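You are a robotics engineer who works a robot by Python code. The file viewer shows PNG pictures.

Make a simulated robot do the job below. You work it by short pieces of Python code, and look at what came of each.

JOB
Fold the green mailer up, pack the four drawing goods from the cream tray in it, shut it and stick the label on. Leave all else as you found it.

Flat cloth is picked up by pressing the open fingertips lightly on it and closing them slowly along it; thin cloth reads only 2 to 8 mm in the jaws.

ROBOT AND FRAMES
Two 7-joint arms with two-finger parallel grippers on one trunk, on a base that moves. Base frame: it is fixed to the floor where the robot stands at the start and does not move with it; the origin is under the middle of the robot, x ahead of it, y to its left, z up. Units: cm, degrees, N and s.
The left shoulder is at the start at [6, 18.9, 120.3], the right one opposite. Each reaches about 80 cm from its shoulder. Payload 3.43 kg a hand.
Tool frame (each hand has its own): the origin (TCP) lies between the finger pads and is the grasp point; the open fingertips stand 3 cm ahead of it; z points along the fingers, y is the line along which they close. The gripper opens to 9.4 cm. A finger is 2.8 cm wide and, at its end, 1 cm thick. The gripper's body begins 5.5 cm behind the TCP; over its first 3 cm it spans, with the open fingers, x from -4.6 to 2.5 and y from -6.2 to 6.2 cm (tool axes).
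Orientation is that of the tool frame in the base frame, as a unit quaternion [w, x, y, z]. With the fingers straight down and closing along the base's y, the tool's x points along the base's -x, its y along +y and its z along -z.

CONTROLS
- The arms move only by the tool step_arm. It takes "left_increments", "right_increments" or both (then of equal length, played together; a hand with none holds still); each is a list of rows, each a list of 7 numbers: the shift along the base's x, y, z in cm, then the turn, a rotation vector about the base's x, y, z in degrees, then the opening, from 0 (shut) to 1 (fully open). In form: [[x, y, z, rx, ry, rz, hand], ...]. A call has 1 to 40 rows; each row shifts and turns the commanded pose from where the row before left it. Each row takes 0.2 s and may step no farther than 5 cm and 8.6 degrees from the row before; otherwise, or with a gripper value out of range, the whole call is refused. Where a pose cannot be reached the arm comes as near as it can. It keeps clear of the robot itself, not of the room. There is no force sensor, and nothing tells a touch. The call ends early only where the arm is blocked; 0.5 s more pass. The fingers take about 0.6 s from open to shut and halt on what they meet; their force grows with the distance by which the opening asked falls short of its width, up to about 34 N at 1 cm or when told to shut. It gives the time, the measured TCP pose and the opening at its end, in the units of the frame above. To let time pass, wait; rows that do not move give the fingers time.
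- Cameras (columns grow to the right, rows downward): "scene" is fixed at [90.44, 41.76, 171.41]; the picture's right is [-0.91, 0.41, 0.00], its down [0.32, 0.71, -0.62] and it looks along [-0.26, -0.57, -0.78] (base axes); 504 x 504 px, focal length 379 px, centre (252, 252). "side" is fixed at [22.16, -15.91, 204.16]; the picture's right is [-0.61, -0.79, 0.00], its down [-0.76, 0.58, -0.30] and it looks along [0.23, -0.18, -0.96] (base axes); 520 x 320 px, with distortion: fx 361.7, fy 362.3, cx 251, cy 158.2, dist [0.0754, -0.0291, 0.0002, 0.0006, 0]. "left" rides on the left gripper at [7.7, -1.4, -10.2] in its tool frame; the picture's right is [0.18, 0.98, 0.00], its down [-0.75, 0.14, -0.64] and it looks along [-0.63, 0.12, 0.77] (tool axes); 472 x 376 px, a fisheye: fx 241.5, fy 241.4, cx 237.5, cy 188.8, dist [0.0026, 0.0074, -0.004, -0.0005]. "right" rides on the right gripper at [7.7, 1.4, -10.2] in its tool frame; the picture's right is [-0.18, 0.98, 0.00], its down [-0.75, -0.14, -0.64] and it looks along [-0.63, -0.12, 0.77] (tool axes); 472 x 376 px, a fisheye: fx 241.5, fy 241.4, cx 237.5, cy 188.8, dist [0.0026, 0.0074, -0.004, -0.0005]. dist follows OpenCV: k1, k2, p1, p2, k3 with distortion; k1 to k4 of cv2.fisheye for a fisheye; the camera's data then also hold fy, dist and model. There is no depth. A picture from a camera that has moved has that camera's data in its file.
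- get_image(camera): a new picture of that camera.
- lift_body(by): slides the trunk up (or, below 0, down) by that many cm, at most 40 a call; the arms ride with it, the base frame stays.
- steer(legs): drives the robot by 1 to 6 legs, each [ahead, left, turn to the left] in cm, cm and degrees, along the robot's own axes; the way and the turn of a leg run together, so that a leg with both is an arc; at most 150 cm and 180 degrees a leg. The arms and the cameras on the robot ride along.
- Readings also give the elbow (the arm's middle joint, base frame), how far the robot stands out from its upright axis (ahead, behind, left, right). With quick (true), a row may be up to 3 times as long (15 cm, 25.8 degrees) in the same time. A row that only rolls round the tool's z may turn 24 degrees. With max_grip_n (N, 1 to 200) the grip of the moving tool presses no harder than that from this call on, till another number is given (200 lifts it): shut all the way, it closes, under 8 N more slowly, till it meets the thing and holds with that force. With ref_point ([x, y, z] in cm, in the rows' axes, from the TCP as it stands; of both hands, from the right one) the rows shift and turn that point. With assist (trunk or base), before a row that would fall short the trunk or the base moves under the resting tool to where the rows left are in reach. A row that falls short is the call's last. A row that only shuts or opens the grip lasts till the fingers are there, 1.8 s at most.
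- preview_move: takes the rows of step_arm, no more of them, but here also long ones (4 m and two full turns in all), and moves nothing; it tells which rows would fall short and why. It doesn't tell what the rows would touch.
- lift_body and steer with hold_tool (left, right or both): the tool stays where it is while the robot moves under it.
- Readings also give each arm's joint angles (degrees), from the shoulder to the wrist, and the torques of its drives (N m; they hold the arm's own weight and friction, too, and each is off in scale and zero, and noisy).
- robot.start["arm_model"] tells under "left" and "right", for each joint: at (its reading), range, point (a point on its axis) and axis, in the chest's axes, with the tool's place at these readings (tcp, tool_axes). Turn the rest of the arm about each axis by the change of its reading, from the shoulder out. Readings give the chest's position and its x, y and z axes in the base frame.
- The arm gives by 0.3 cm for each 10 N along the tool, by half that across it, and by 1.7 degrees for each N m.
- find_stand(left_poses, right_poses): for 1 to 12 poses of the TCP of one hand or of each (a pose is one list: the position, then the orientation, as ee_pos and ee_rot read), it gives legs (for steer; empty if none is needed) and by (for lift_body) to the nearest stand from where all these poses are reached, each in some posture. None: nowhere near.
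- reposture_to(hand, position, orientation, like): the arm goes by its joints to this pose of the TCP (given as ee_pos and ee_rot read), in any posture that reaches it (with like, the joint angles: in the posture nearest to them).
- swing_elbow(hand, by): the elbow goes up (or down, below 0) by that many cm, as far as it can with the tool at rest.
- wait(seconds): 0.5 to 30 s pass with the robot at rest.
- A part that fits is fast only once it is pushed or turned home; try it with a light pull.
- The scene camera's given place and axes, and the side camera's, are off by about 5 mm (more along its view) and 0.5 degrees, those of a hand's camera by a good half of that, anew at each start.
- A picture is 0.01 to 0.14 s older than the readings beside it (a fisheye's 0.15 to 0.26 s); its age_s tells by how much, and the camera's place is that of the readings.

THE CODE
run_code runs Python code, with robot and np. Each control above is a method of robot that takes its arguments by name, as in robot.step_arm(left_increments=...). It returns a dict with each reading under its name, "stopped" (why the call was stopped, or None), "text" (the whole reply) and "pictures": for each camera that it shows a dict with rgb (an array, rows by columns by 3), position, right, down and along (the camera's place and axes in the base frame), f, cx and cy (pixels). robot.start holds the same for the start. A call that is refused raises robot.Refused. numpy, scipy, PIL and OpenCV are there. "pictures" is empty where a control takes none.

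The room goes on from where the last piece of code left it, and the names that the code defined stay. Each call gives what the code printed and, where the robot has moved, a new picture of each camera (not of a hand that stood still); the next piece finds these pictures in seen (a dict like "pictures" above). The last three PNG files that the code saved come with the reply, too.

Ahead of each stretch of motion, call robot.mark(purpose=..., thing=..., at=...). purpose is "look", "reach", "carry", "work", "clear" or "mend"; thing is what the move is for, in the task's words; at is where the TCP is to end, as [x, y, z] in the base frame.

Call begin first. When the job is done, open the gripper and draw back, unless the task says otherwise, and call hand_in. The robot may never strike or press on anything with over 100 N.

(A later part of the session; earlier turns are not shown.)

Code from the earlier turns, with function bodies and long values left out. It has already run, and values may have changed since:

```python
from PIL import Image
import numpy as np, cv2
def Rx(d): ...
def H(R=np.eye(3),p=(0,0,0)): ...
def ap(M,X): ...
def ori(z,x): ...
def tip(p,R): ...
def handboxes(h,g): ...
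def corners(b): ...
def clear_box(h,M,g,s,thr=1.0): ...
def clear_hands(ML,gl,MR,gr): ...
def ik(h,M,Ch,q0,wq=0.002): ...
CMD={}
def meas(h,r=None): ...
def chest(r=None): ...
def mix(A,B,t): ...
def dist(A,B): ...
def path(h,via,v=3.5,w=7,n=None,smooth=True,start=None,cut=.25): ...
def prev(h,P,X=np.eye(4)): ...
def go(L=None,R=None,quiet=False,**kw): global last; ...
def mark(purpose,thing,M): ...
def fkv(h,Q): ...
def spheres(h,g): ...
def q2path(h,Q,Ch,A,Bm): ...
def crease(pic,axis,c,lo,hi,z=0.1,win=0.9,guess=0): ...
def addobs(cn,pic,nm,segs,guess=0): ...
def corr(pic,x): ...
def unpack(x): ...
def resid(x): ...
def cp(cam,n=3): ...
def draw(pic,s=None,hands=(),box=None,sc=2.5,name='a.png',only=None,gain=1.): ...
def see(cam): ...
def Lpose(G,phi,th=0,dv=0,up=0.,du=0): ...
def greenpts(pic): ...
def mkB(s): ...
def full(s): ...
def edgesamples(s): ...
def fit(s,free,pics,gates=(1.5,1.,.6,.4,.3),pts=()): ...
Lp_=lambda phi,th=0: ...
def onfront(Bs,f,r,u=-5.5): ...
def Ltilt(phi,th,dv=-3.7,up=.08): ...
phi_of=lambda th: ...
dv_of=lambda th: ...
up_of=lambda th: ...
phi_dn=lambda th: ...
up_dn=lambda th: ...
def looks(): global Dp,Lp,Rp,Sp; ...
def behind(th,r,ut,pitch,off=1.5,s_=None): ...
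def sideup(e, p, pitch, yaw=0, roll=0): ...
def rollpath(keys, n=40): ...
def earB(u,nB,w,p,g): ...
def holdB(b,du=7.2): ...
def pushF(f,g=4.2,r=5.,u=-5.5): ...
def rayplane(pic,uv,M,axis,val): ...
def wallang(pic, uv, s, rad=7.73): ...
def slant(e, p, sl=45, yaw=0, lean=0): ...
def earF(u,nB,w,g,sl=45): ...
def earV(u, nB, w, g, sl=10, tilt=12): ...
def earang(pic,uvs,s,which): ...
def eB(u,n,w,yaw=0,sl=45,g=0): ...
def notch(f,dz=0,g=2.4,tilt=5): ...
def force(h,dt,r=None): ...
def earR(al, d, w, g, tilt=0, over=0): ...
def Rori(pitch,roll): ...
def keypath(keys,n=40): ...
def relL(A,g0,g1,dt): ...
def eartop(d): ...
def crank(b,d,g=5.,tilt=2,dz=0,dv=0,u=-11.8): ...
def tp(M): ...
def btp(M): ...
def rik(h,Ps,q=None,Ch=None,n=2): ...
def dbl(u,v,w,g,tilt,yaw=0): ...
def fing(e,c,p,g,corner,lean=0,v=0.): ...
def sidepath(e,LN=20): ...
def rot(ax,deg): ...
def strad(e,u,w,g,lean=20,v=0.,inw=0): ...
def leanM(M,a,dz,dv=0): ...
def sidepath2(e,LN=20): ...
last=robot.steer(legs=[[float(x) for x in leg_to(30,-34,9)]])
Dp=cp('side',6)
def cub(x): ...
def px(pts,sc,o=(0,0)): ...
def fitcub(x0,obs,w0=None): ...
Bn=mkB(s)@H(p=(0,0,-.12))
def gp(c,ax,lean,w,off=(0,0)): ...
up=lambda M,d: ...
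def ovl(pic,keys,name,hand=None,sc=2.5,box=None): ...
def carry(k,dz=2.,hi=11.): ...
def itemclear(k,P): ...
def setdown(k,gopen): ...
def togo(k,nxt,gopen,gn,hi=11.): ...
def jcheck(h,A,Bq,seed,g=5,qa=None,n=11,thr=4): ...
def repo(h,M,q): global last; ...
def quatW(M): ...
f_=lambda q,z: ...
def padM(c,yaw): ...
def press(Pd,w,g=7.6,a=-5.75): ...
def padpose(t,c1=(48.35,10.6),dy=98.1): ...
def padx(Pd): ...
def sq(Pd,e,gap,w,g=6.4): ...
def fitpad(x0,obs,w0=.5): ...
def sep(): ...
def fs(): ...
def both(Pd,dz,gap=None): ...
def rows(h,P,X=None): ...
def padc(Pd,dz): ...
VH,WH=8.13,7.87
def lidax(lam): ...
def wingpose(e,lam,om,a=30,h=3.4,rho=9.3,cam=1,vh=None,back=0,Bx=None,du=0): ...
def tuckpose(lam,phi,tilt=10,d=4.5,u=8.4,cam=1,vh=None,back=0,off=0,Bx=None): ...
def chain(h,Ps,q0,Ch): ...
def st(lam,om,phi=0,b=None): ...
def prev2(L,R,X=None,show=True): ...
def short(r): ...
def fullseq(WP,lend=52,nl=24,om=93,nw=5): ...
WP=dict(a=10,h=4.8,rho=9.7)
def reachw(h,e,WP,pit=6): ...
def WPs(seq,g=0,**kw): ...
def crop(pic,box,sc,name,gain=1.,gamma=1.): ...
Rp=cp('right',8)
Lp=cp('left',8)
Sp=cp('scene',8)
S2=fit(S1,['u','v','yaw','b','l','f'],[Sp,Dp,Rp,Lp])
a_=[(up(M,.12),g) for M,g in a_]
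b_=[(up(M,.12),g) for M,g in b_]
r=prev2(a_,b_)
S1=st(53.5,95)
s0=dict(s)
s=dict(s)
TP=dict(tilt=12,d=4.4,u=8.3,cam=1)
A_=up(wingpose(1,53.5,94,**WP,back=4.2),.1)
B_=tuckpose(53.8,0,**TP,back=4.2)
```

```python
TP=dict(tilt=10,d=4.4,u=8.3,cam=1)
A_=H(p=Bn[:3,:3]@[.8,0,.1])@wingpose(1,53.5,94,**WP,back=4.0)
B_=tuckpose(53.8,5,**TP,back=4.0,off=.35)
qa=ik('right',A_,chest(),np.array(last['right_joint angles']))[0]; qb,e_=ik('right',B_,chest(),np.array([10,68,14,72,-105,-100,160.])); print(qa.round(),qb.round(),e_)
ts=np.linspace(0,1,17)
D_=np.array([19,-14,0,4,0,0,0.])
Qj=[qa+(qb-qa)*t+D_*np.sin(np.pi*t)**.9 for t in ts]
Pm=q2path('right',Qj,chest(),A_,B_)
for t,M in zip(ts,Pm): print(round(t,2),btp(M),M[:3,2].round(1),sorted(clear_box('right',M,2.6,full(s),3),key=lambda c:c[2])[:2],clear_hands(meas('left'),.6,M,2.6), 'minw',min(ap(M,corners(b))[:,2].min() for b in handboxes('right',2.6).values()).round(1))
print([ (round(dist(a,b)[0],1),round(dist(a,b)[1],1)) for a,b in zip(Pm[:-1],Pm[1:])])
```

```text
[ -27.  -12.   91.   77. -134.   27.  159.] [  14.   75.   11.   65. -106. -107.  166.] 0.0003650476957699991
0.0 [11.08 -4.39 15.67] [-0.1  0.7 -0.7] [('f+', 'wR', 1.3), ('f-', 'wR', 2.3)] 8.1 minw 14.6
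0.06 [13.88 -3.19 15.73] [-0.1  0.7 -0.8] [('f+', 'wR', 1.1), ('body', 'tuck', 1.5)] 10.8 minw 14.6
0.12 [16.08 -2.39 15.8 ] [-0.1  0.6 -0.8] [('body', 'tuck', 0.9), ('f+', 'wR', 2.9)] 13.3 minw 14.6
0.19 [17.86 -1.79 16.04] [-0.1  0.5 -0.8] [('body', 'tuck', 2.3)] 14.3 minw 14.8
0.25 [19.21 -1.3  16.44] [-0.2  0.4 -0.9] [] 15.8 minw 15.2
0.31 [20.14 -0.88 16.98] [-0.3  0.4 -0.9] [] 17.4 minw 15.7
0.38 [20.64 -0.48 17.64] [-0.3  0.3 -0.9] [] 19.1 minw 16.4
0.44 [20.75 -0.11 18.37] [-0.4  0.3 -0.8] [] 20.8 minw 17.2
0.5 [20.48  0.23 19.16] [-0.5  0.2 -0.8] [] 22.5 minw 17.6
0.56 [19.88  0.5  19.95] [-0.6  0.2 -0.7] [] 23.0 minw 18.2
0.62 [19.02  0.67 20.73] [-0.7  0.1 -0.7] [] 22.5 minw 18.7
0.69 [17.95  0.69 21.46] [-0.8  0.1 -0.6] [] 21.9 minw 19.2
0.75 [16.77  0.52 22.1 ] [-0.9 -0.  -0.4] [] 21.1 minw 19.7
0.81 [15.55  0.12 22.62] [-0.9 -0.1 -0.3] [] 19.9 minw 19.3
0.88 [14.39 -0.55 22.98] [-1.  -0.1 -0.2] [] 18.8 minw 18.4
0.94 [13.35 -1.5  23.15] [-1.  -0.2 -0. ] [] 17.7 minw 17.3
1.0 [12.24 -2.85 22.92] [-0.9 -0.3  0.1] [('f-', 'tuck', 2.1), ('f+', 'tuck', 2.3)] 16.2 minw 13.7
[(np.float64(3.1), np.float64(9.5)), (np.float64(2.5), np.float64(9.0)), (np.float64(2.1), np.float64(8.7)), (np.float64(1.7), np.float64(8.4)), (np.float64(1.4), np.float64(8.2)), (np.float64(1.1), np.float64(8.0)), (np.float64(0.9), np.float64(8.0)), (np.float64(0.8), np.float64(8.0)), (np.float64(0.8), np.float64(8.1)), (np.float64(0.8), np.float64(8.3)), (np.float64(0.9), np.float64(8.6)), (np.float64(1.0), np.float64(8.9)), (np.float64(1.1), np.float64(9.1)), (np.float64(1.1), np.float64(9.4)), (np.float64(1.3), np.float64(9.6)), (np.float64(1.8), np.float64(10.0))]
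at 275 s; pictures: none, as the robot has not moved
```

```python
ts=np.linspace(0,1,24)
te=.35*(3*ts**2-2*ts**3)+.65*ts
Qj=[qa+(qb-qa)*t2+D_*np.sin(np.pi*t**.85)**.9 for t,t2 in zip(ts,te)]
Pm=q2path('right',Qj,chest(),A_,B_)
M0=CMD['right']
P=[(M0,.17),(mix(M0,A_,.15),.19),(mix(M0,A_,.55),.19)]+[(M,.19 if i<8 else .28) for i,M in enumerate(Pm)]
print([(round(dist(a[0],b[0])[0],1),round(dist(a[0],b[0])[1],1)) for a,b in zip(P[:-1],P[1:])])
print([sorted(clear_box('right',M,g*9.4,full(s),2),key=lambda c:c[2])[:1] for M,g in P])
r=prev('right',P); assert 'every row' in r['text']
mark('reach','tuck flap of the lid',tuckpose(53.8,5,**TP))
go(R=P); looks()
draw(Rp,full(s),sc=2.5,name='a.png',gain=1.3,only=['lid','tuck','wR','wL','front','back','rR','rL','oR'])
draw(Lp,full(s),sc=2.5,name='b.png',gain=1.6,only=['lid','tuck','wR','wL','front','back','rR','rL'])
draw(Sp,full(s),sc=6,box=(160,160,270,320),name='c.png',gain=1.5)
```

```text
[(np.float64(0.6), np.float64(0.2)), (np.float64(1.6), np.float64(0.4)), (np.float64(1.8), np.float64(0.5)), (np.float64(3.7), np.float64(6.5)), (np.float64(2.4), np.float64(5.5)), (np.float64(1.9), np.float64(5.5)), (np.float64(1.5), np.float64(5.6)), (np.float64(1.2), np.float64(5.7)), (np.float64(0.9), np.float64(5.9)), (np.float64(0.6), np.float64(6.1)), (np.float64(0.4), np.float64(6.2)), (np.float64(0.3), np.float64(6.4)), (np.float64(0.4), np.float64(6.5)), (np.float64(0.5), np.float64(6.6)), (np.float64(0.6), np.float64(6.7)), (np.float64(0.7), np.float64(6.8)), (np.float64(0.7), np.float64(6.8)), (np.float64(0.7), np.float64(6.8)), (np.float64(0.6), np.float64(6.7)), (np.float64(0.6), np.float64(6.6)), (np.float64(0.6), np.float64(6.4)), (np.float64(0.6), np.float64(6.2)), (np.float64(0.6), np.float64(6.0)), (np.float64(0.8), np.float64(5.7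)), (np.float64(1.0), np.float64(5.4)), (np.float64(1.4), np.float64(5.3))]
[[('f-', 'wR', 0.5)], [('f-', 'wR', 0.7)], [('f+', 'wR', 0.6)], [('f+', 'wR', 1.2)], [('body', 'tuck', 1.5)], [('body', 'tuck', 1.1)], [], [], [], [], [], [], [], [], [], [], [], [], [], [], [], [], [], [], [], [], []]
right 27 every row is in reach
right tip [30.47 15.31 23.03] err [ 0.23 -0.16  0.12] 0.3deg open 2.68 q [15, 66, 32, 50, -105, -108, 169]
t 280.9 chest [ 30.3 -33.7  40.4] stopped None
at 281 s; pictures: scene, right, side, a.png, b.png, c.png
```

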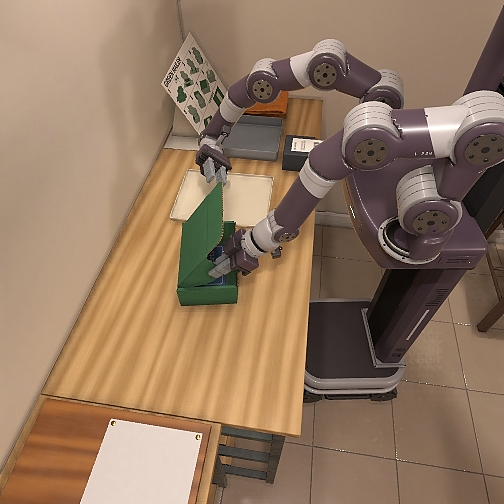

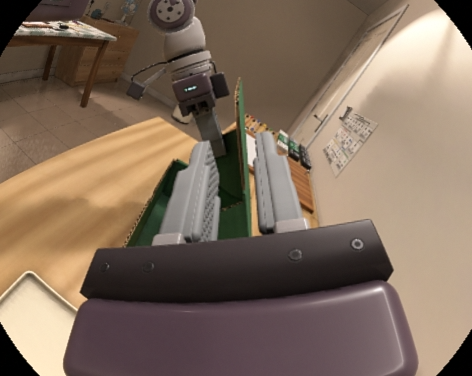

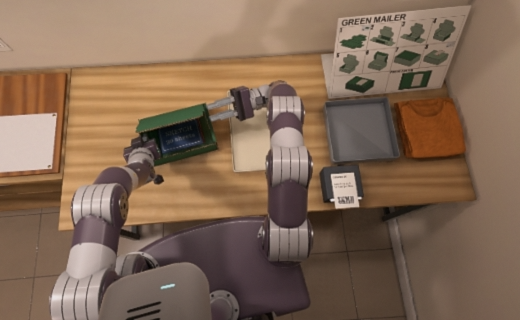

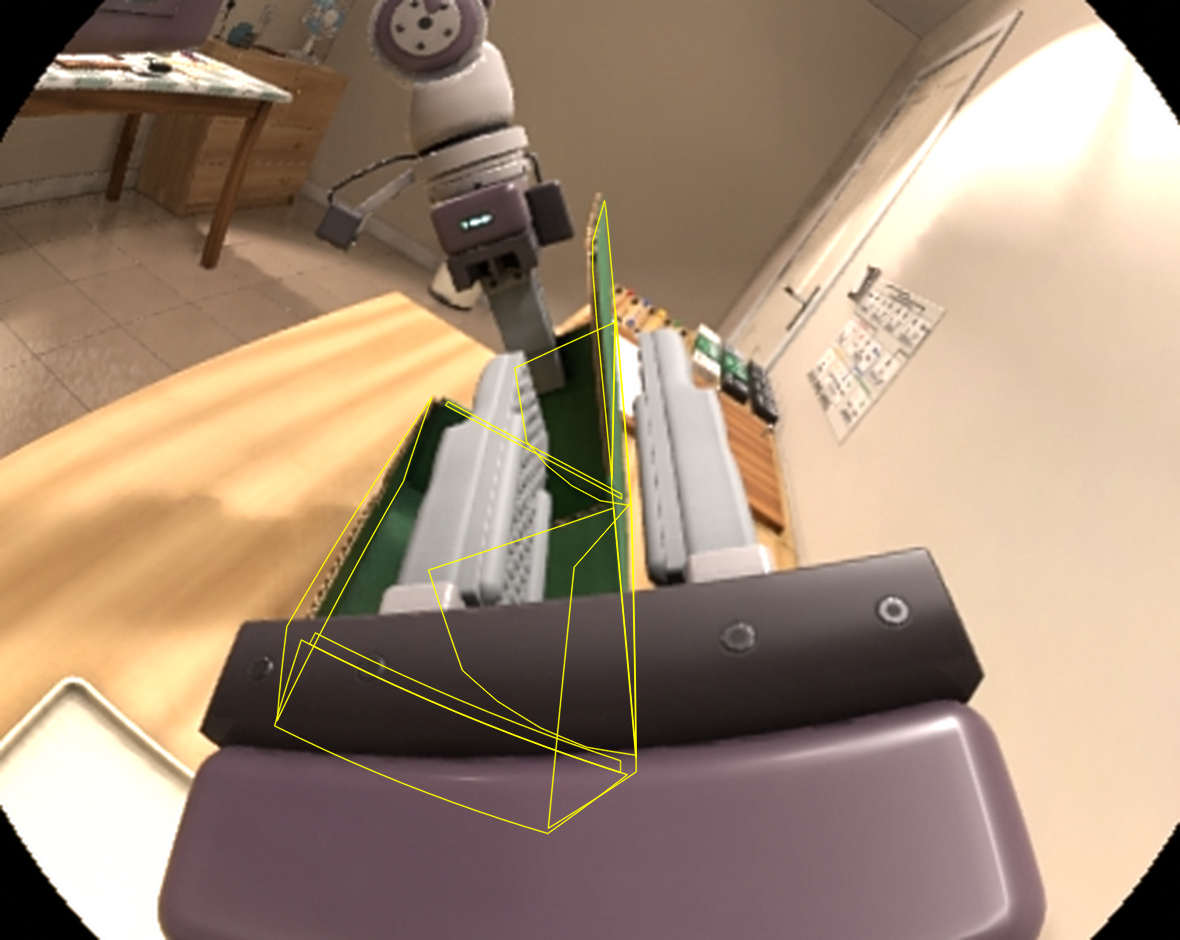

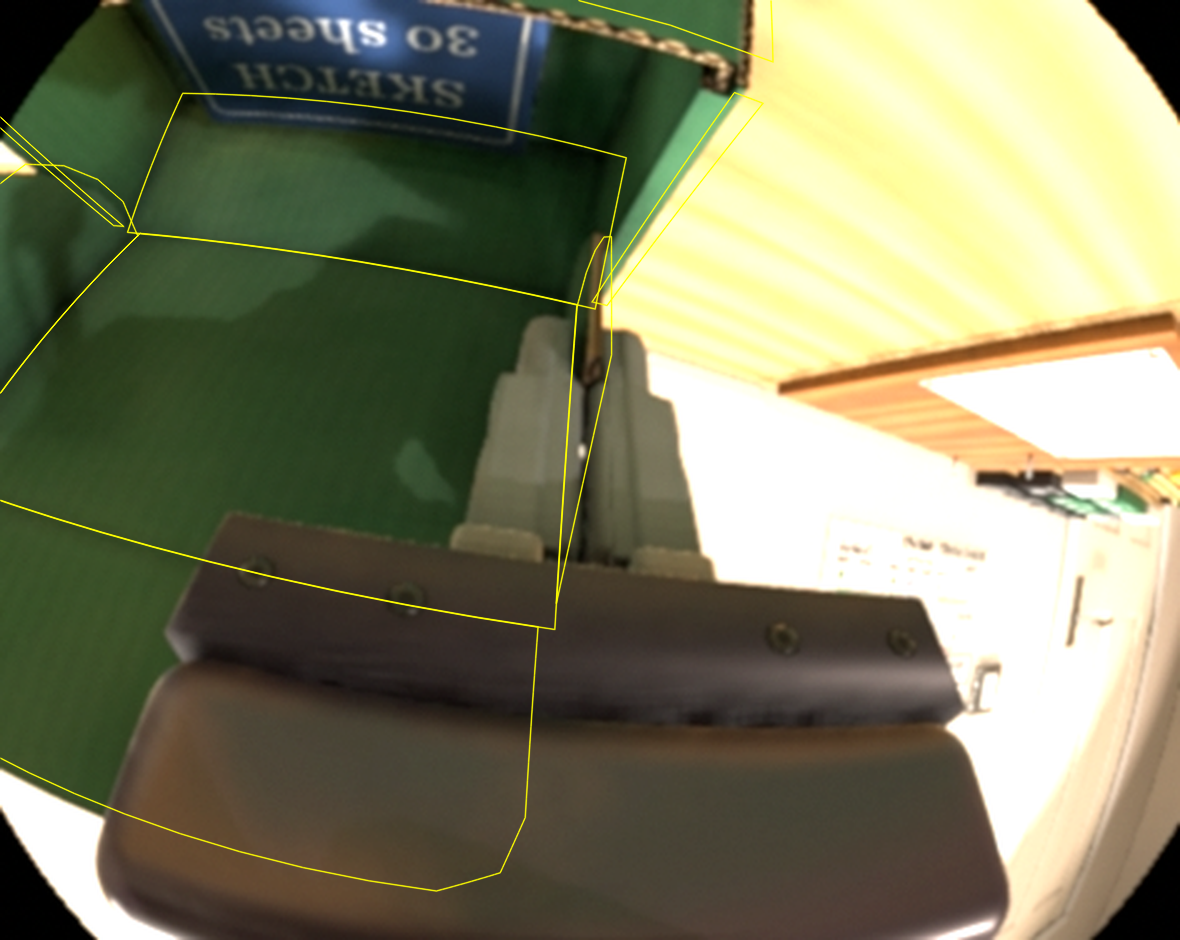

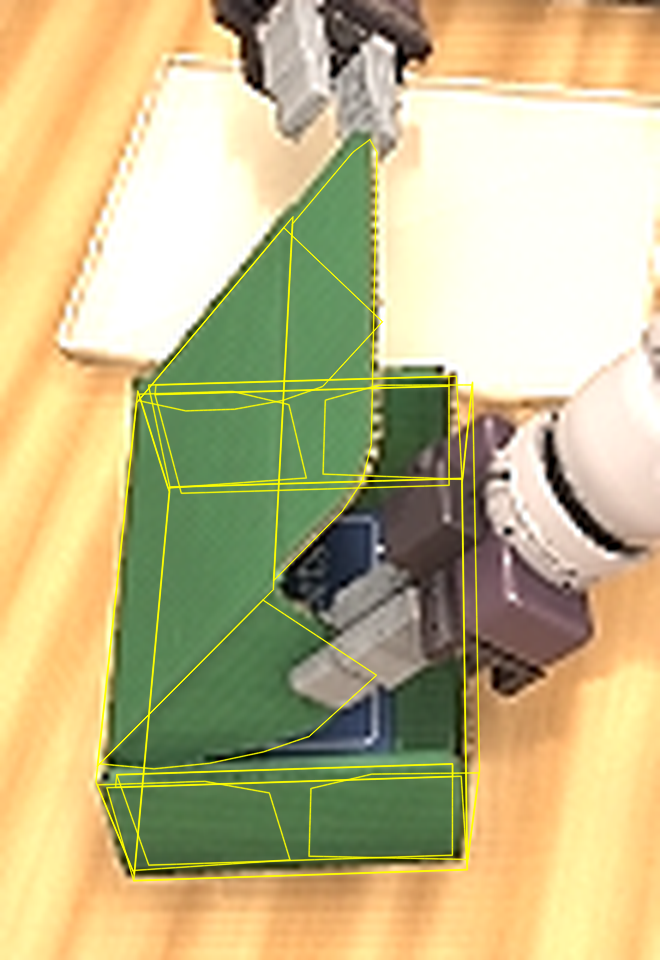

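```python
Sp=cp('scene',10); Dp=cp('side',10); Rp=cp('right',6)
S1=dict(s); S1.update(u=s['u']+.45,v=s['v']+.4,yaw=s['yaw']+1.0,b=89,f=86,l=180-53.8-89)
S2=fit(S1,['u','v','yaw','b','l','f'],[Sp,Dp],gates=(.6,.4,.3))
print({k:round(s[k],2) for k in ['u','v','yaw','b','l','f']}, 'lam',180-S2['b']-S2['l'])
draw(Sp,full(S2),sc=7,box=(160,170,260,315),name='a.png',gain=1.5)
draw(Dp,full(S2),sc=9,box=(120,85,240,180),name='b.png',gain=1.5)
draw(Rp,full(S2),sc=5,box=(100,60,300,260),name='c.png',gain=1.3,only=['lid','tuck','wR','wL','front','back','rR','rL','oR'])
```

```text
{'u': 18.05, 'v': 16.94, 'yaw': 10.67, 'b': 95.84, 'l': 28.32, 'f': 79.09} n [(286, 335), (287, 528)] med 0.49
{'u': 17.69, 'v': 16.15, 'yaw': 10.07, 'b': 86.26, 'l': 39.94, 'f': 84.13} lam 55.83409284584441
at 281 s; pictures: a.png, b.png, c.png
```

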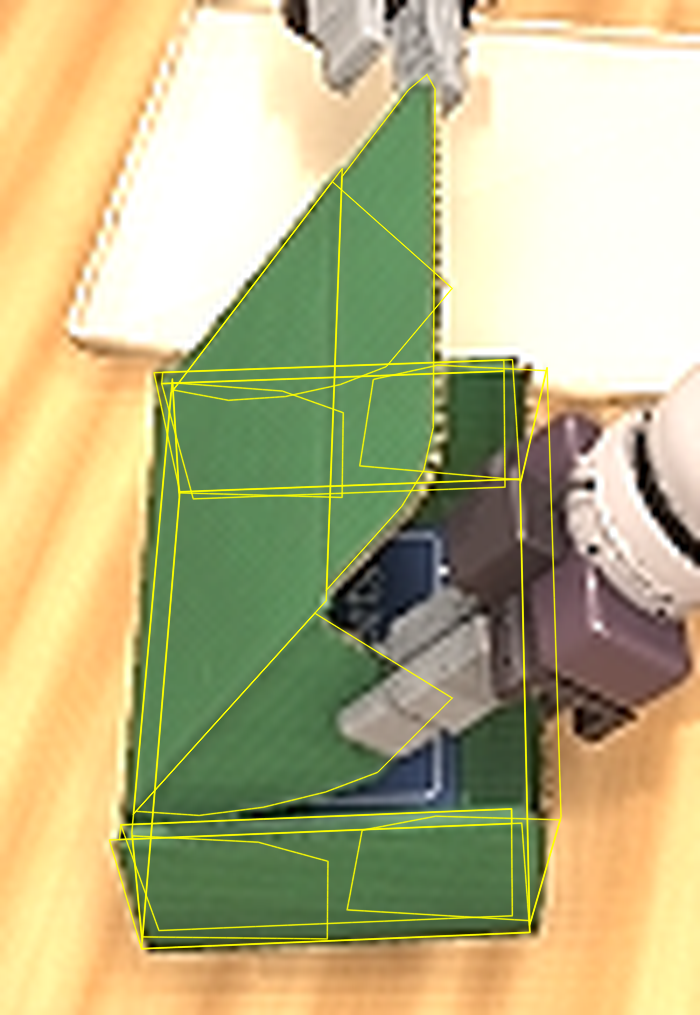

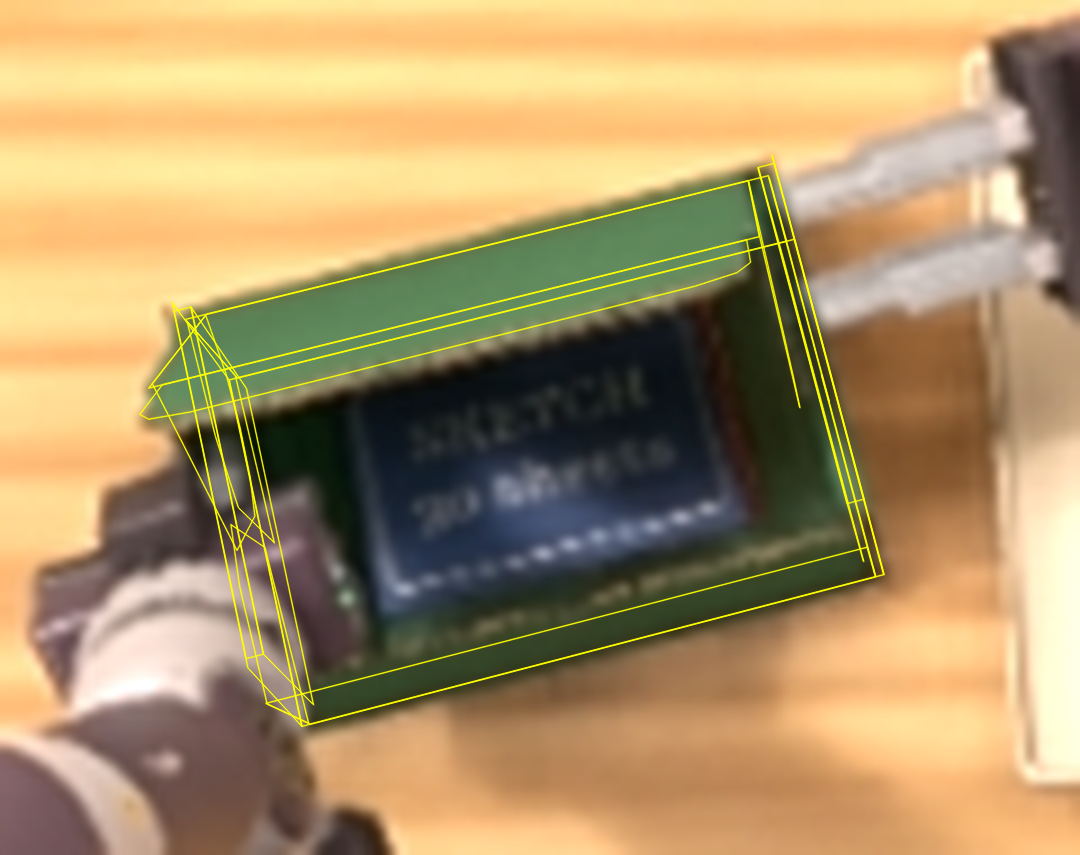

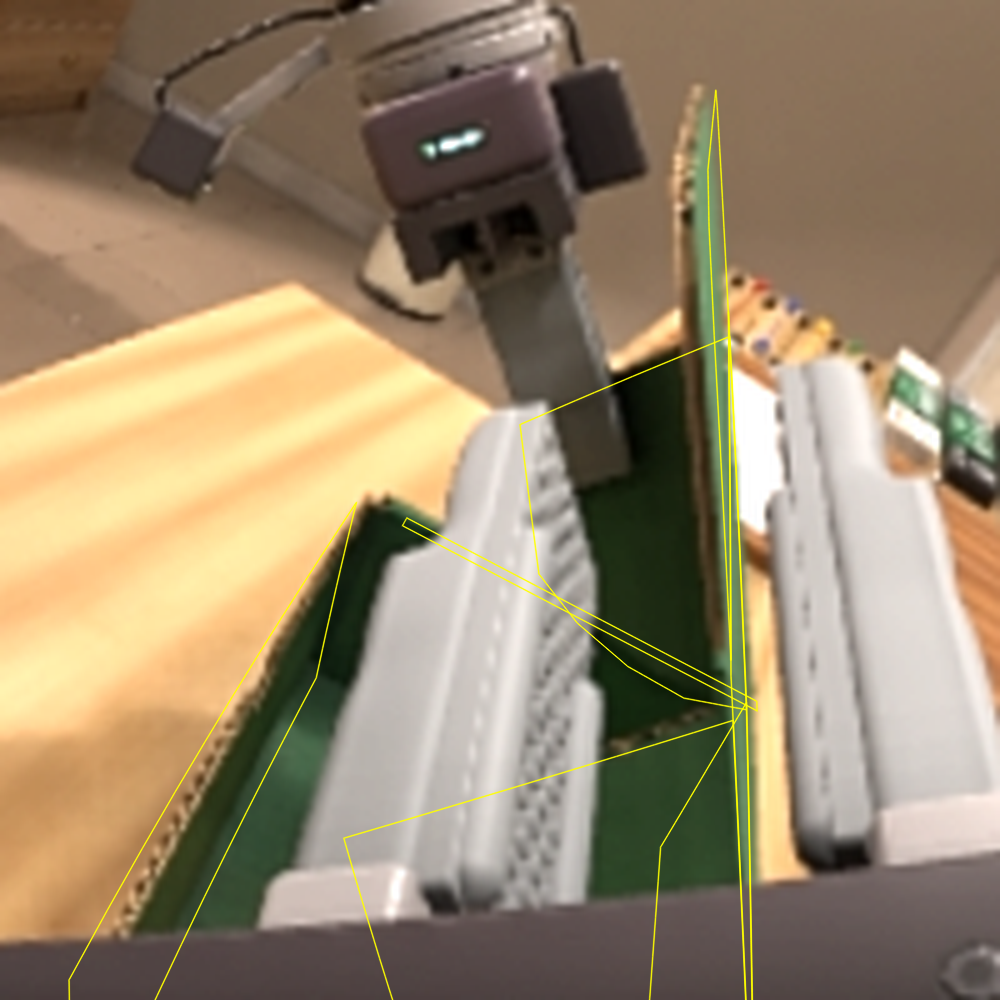

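```python
s=dict(s); s.update(u=s0['u']+.42,v=s0['v']+.42,yaw=s0['yaw']+1.0,b=89.3,f=86.5,l=180-53.8-89.3,wL=94,wR=91.5)
Bn0=Bn.copy(); Bn=mkB(s)@H(p=(0,0,-.12)); VH=7.62+7.77*np.cos(np.radians(s['b']))
print('VH',VH, 'hinge old/new', ap(Bn0,np.array([[-10.66,8.13,7.87],[10.66,8.13,7.87]])).round(2), ap(Bn,np.array([[-10.66,VH,7.87],[10.66,VH,7.87]])).round(2))
TP=dict(tilt=9,d=4.6,u=8.2,cam=1)
Mg=tuckpose(53.8,5,**TP,off=.25)
P=path('right',[(Mg,.24)],n=4)+[(tuckpose(53.8,5,**TP),0)]
r=prev('right',P); assert 'every row' in r['text']
go(R=P,max_grip_n=25); looks()
s['t']=5
draw(Sp,full(s),sc=7,box=(160,170,260,315),name='a.png',gain=1.5)
draw(Dp,full(s),sc=9,box=(120,85,240,180),name='b.png',gain=1.5)
draw(Rp,full(s),sc=5,box=(100,60,300,260),name='c.png',gain=1.3,only=['lid','tuck','wR','wL','front','back','rR','rL','oR'])
```

```text
VH 7.7149260964898705 hinge old/new [[ 5.77 22.29  7.87]
 [26.76 26.01  7.87]] [[ 6.17 22.09  7.87]
 [27.09 26.18  7.87]]
right 5 every row is in reach
right tip [27.12 13.89 23.46] err [ 0.18 -0.21  0.1 ] 0.2deg open 0.34 q [11, 62, 35, 54, -103, -105, 167]
t 282.4 chest [ 30.3 -33.7  40.4] stopped None
at 282 s; pictures: scene, right, side, a.png, b.png, c.png
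```

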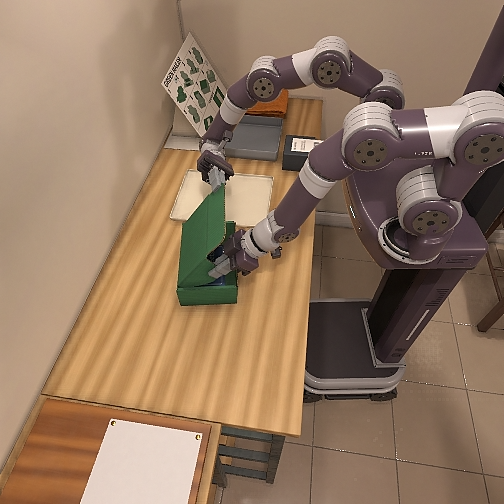

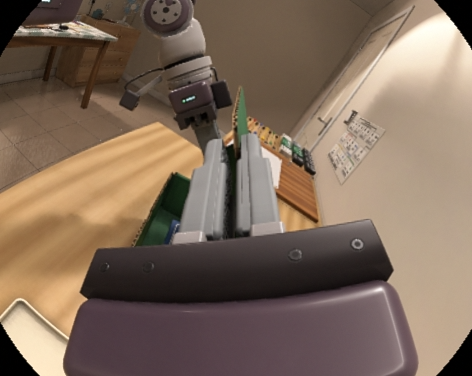

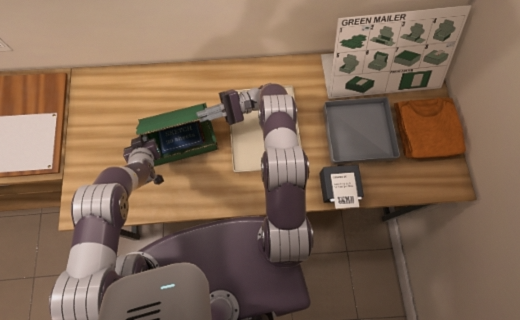

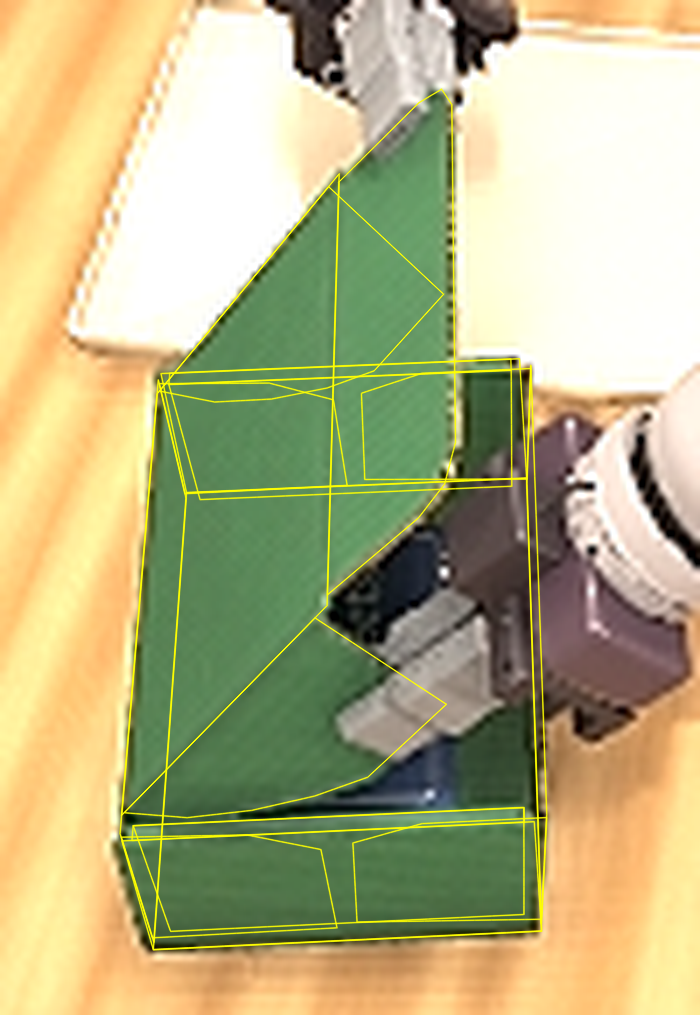

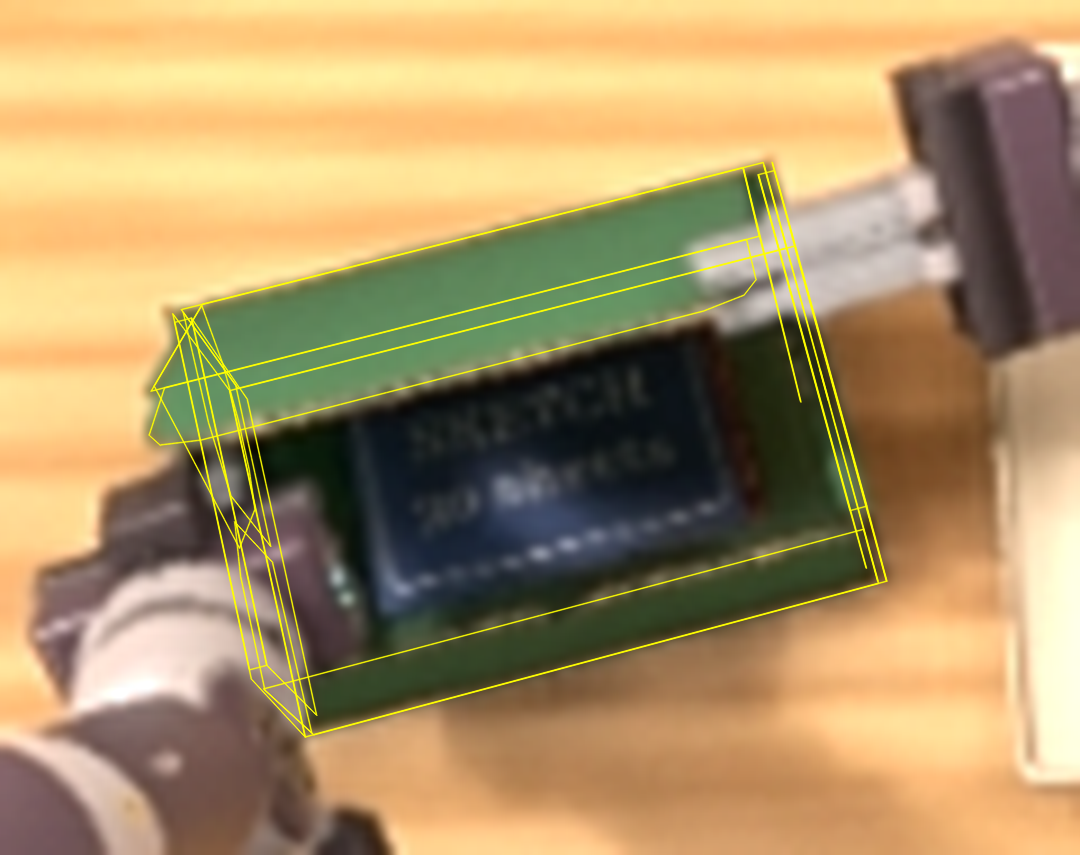

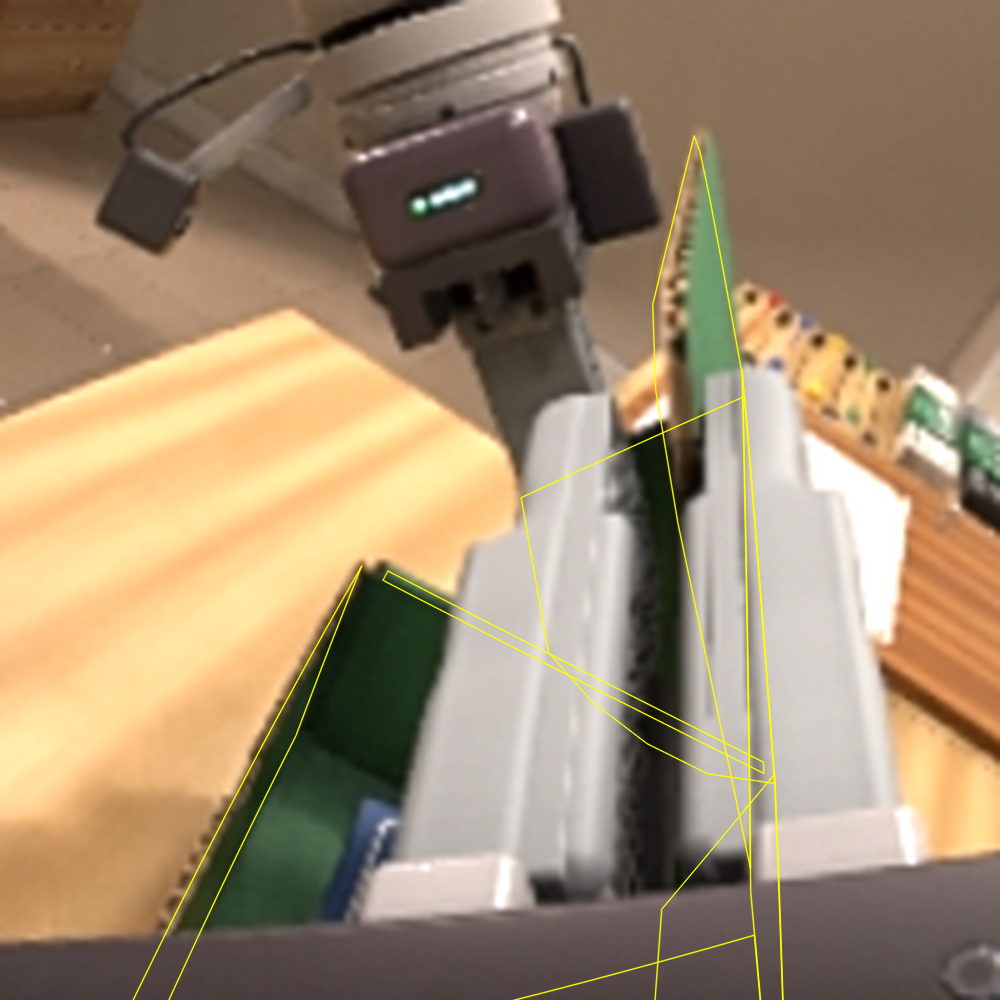

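```python
last=robot.wait(seconds=.5); print(last['right_opening'],last['left_opening'],btp(meas('right')),btp(meas('left')))
Rp=cp('right',6)
draw(Rp,full(s),sc=5,box=(100,60,300,260),name='c.png',gain=1.3,only=['lid','tuck','wR','wL','front','back','rR','rL','oR'])
```

```text
0.18 0.62 [ 8.34 -4.34 23.44] [-10.79  -1.76  12.94]
at 283 s; pictures: scene, side, c.png
```

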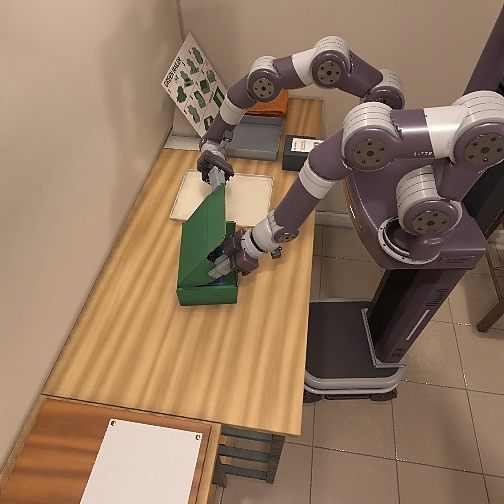

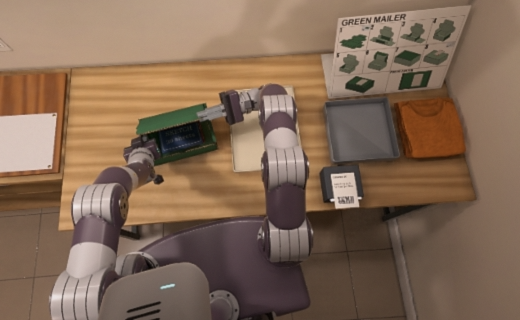

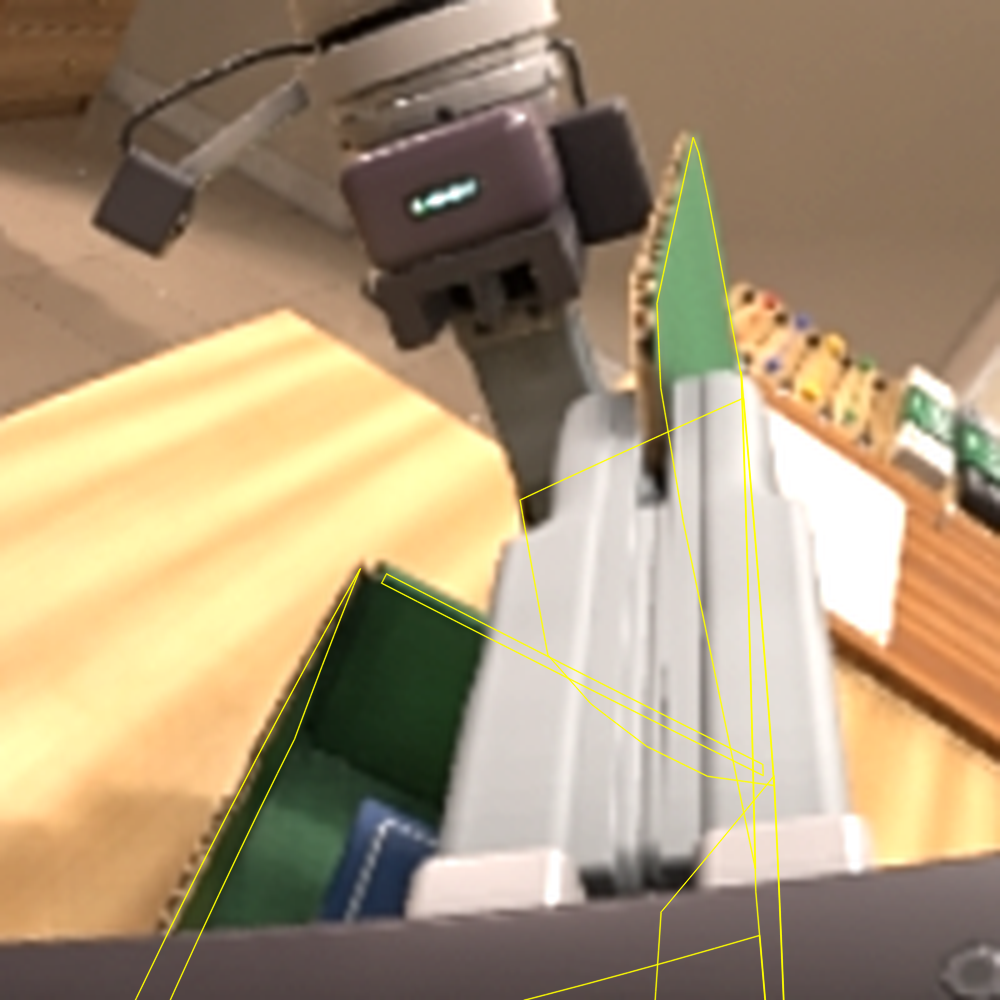

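```python
def presspose(lam,gap,rho=12.6,u=-3.5,lean=20,fw=0,vh=None):
    r_,n_=lidax(lam); p=np.array([u,VH if vh is None else vh,WH])+rho*r_-(.15+gap)*n_
    z=Rx(fw)@np.array([np.sin(np.radians(lean)),0,-np.cos(np.radians(lean))]); x=np.array([0,-1.,0]); x-=z*(x@z); x/=np.linalg.norm(x); R_=ori(z,x)
    cs=np.array([[a,b,0] for a in (-1.4,1.4) for b in (-1,1)])@R_.T; i=np.argmax(cs@n_+1e-3*cs[:,1]*-1)
    c=cs[i].copy(); t0=p-np.array([0,-1.4,0]); t0=t0-n_*((t0+c-p)@n_)
    return Bn@tip(t0,R_)
ML=meas('left'); A_=H(p=Bn[:3,:3]@[-.7,0,0])@CMD['left']@H(p=(0,0,-3.9))
B_=presspose(34,2.0)
qa=ik('left',A_,chest(),np.array(last['left_joint angles']))[0]; qb,e_=ik('left',B_,chest(),np.array([0,45,15,80,-140,-40,150.])); print(qa.round(),qb.round(),e_,btp(B_))
N=22; ts=np.linspace(0,1,N); te=.35*(3*ts**2-2*ts**3)+.65*ts
D_=np.array([17,-14,0,0,0,0,0.])
Qj=[qa+(qb-qa)*t2+D_*np.sin(np.pi*t**.75)**.9 for t,t2 in zip(ts,te)]
PmL=q2path('left',Qj,chest(),A_,B_)
phis=np.interp(np.arange(N),[0,2,3,N-2,N-1],[5,5,9,97,99]); lams=np.interp(np.arange(N),[0,2,8,N-1],[53.8,53.8,50,34])
PmR=[tuckpose(l_,p_,**TP) for l_,p_ in zip(lams,phis)]
for M,Mr,l_,p_ in zip(PmL,PmR,lams,phis):
    S_=st(l_,91,p_); print(round(l_),round(p_),btp(M),M[:3,2].round(1),sorted(clear_box('left',M,1.6,S_,3),key=lambda c:c[2])[:2],clear_hands(M,1.6,Mr,.3))
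```

```text
[ -11.  -17.   94.   83. -156.   26.  171.] [  -4.   42.   15.   85. -149.  -41.  162.] 0.0004386092031685541 [-3.5   0.03 16.93]
54 5 [-11.45  -4.46  15.63] [-0.1  0.7 -0.7] [('f-', 'wL', 0.9), ('motor', 'tuck', 1.6)] 14.1
54 5 [-15.32  -1.87  19.27] [-0.2  0.7 -0.6] [('body', 'tuck', 1.4), ('F-', 'tuck', 2.8)] 17.0
54 5 [-17.59  -0.56  21.39] [-0.2  0.7 -0.6] [('body', 'tuck', 2.1)] 18.8
53 9 [-19.32   0.4   23.06] [-0.3  0.7 -0.6] [] 20.4
53 14 [-20.63   1.15  24.39] [-0.3  0.7 -0.6] [] 21.8
52 19 [-21.57   1.79  25.44] [-0.3  0.7 -0.7] [] 23.1
51 25 [-22.15   2.35  26.22] [-0.3  0.7 -0.7] [] 23.6
51 30 [-22.39   2.85  26.76] [-0.2  0.7 -0.7] [] 24.0
50 35 [-22.33   3.31  27.06] [-0.2  0.7 -0.7] [] 24.4
49 40 [-21.97   3.73  27.15] [-0.2  0.6 -0.8] [] 24.7
48 45 [-21.33   4.09  27.04] [-0.1  0.6 -0.8] [] 25.0
46 50 [-20.44   4.38  26.74] [-0.1  0.6 -0.8] [] 25.1
45 56 [-19.32   4.59  26.27] [-0.1  0.5 -0.8] [] 25.0
44 61 [-17.99   4.7   25.65] [-0.   0.5 -0.9] [] 24.9
43 66 [-16.5    4.68  24.9 ] [ 0.   0.5 -0.9] [] 24.6
41 71 [-14.86   4.53  24.03] [ 0.1  0.4 -0.9] [] 24.2
40 76 [-13.11   4.23  23.05] [ 0.1  0.4 -0.9] [] 22.6
39 81 [-11.29   3.76  22.  ] [ 0.2  0.3 -0.9] [] 20.7
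38 87 [-9.41  3.13 20.87] [ 0.2  0.3 -0.9] [] 18.6
36 92 [-7.5   2.32 19.67] [ 0.3  0.2 -0.9] [] 16.4
35 97 [-5.57  1.33 18.4 ] [ 0.3  0.1 -0.9] [] 14.1
34 99 [-3.5   0.03 16.93] [ 0.3  0.1 -0.9] [('f+', 'lid', 1.9), ('f-', 'lid', 2.6)] 11.5
at 283 s; pictures: none, as the robot has not moved
```

```python
B_=presspose(35,1.5); qb,e_=ik('left',B_,chest(),qb)
N=20; ts=np.linspace(0,1,N); te=.35*(3*ts**2-2*ts**3)+.65*ts
D_=np.array([13,-5,0,0,0,0,0.])
Qj=[qa+(qb-qa)*t2+D_*np.sin(np.pi*t**.75)**.9 for t,t2 in zip(ts,te)]
PmL=q2path('left',Qj,chest(),A_,B_)
phis=np.interp(np.arange(N),[0,2,3,N-3,N-1],[5,5,9,92,98]); lams=np.interp(np.arange(N),[0,2,8,N-1],[53.8,53.8,50,35])
M0=CMD['left']
PL=[(M0,.16),(mix(M0,A_,.15),.17),(mix(M0,A_,.55),.17)]+[(M,.17 if i<10 else 0) for i,M in enumerate(PmL)]
lams=np.r_[[53.8]*3,lams]; phis=np.r_[[5]*3,phis]
PR=[(tuckpose(l_,p_,**TP),0) for l_,p_ in zip(lams,phis)]
for (M,g),(Mr,_),l_,p_ in zip(PL,PR,lams,phis):
    S_=st(l_,91,p_); print(round(l_),round(p_),btp(M),sorted(clear_box('left',M,g*9.4,S_,2.5),key=lambda c:c[2])[:2],[c for c in sorted(clear_box('right',Mr,.3,S_,1),key=lambda c:c[2]) if c[1]!='tuck'][:2])
print(max(dist(a[0],b[0])[0] for a,b in zip(PL[:-1],PL[1:])),max(dist(a[0],b[0])[1] for a,b in zip(PR[:-1],PR[1:])))
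r=prev2(PL,PR)
```

```text
54 5 [-10.76  -1.64  12.94] [('f-', 'wL', 0.5), ('F-', 'wL', 0.5)] []
54 5 [-10.86  -2.06  13.35] [('f-', 'wL', 0.4), ('F-', 'wL', 0.7)] []
54 5 [-11.14  -3.19  14.42] [('f-', 'wL', 0.2), ('motor', 'tuck', 1.2)] []
54 5 [-11.45  -4.46  15.63] [('f-', 'wL', 0.9), ('motor', 'tuck', 1.6)] []
54 5 [-14.63  -3.06  16.99] [('body', 'tuck', 0.9), ('f-', 'wL', 2.2)] []
54 5 [-16.34  -2.21  17.75] [('body', 'tuck', 0.8)] []
53 9 [-17.54  -1.51  18.33] [('body', 'tuck', 1.1)] []
53 15 [-18.37  -0.88  18.77] [('body', 'tuck', 1.4)] []
52 21 [-18.85  -0.3   19.11] [] []
51 27 [-19.03   0.24  19.34] [] []
51 33 [-18.91   0.74  19.48] [] []
50 39 [-18.52   1.19  19.53] [] []
49 45 [-17.88   1.58  19.52] [] []
47 50 [-17.02   1.91  19.43] [] []
46 56 [-15.96   2.15  19.28] [] []
45 62 [-14.72   2.29  19.09] [] []
43 68 [-13.35   2.32  18.85] [] []
42 74 [-11.86   2.23  18.57] [] []
40 80 [-10.29   2.02  18.26] [] [('F-', 'wR', 0.8)]
39 86 [-8.67  1.69 17.93] [] [('F-', 'wR', 0.5), ('f-', 'wR', 0.8)]
38 92 [-7.01  1.24 17.56] [('f+', 'lid', 2.5)] [('F-', 'wR', 0.3), ('f-', 'wR', 0.5)]
36 95 [-5.32  0.66 17.16] [('f+', 'lid', 2.1), ('f-', 'lid', 2.4)] [('f-', 'wR', 0.3), ('F-', 'wR', 0.3)]
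35 98 [-3.5  -0.1  16.68] [('f+', 'lid', 1.6), ('f-', 'lid', 1.9)] [('f-', 'wR', 0.2), ('F-', 'wR', 0.3)]
3.6070074912588876 7.292207792207807
every row is in reach
at 283 s; pictures: scene, side
```

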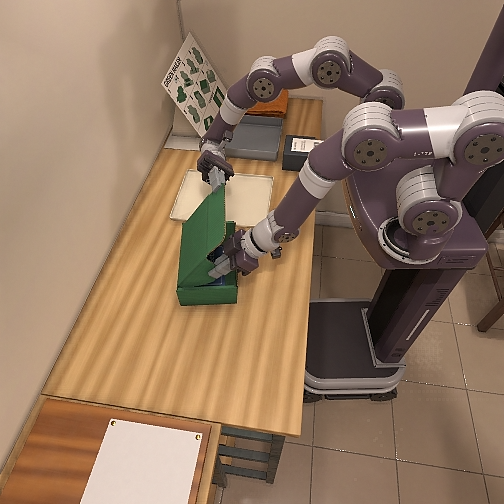

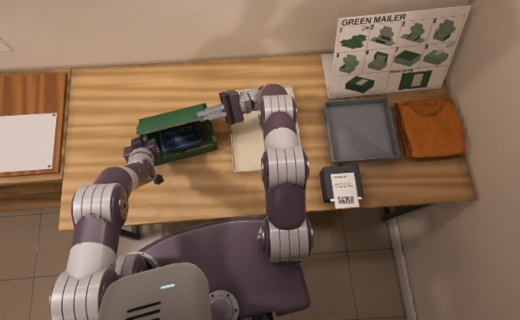

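```python
A2=H(p=Bn[:3,:3]@[-.1,0,0])@CMD['left']@H(p=(0,0,-3.9))
PL[1]=(mix(M0,A2,.15),.18); PL[2]=(mix(M0,A2,.55),.18); PL[3]=(H(p=Bn[:3,:3]@[.3,0,0])@PL[3][0],.18)
PL=[(H(p=Bn[:3,:3]@[-.5*(4<=i<=9),0,0])@M,g) for i,(M,g) in enumerate(PL)]
k=14
r=prev2(PL,PR); assert 'every row' in r['text']
mark('work','tuck flap of the lid',tuckpose(26,100,**TP))
go(L=PL[:k],R=PR[:k]); looks()
S1=st(lams[k-1],91,phis[k-1])
draw(Sp,S1,sc=7,box=(160,170,260,315),name='a.png',gain=1.5)
draw(Dp,S1,sc=9,box=(120,85,240,180),name='b.png',gain=1.5)
draw(Rp,S1,sc=2.5,name='c.png',gain=1.3,only=['lid','tuck','wR','wL','front','back','rR','rL','oR'])
```

```text
every row is in reach
left tip [ 0.98 15.02 19.46] err [-0.05 -0.15  0.03] 0.2deg open 0.0 q [5, 3, 63, 77, -155, -11, 170]
right tip [27.42 11.   18.71] err [-0.08 -0.28  0.14] 0.5deg open 0.17 q [11, 60, 44, 49, -110, -100, 113]
t 286.8 chest [ 30.2 -33.5  40.4] stopped None
at 287 s; pictures: scene, right, left, side, a.png, b.png, c.png
```

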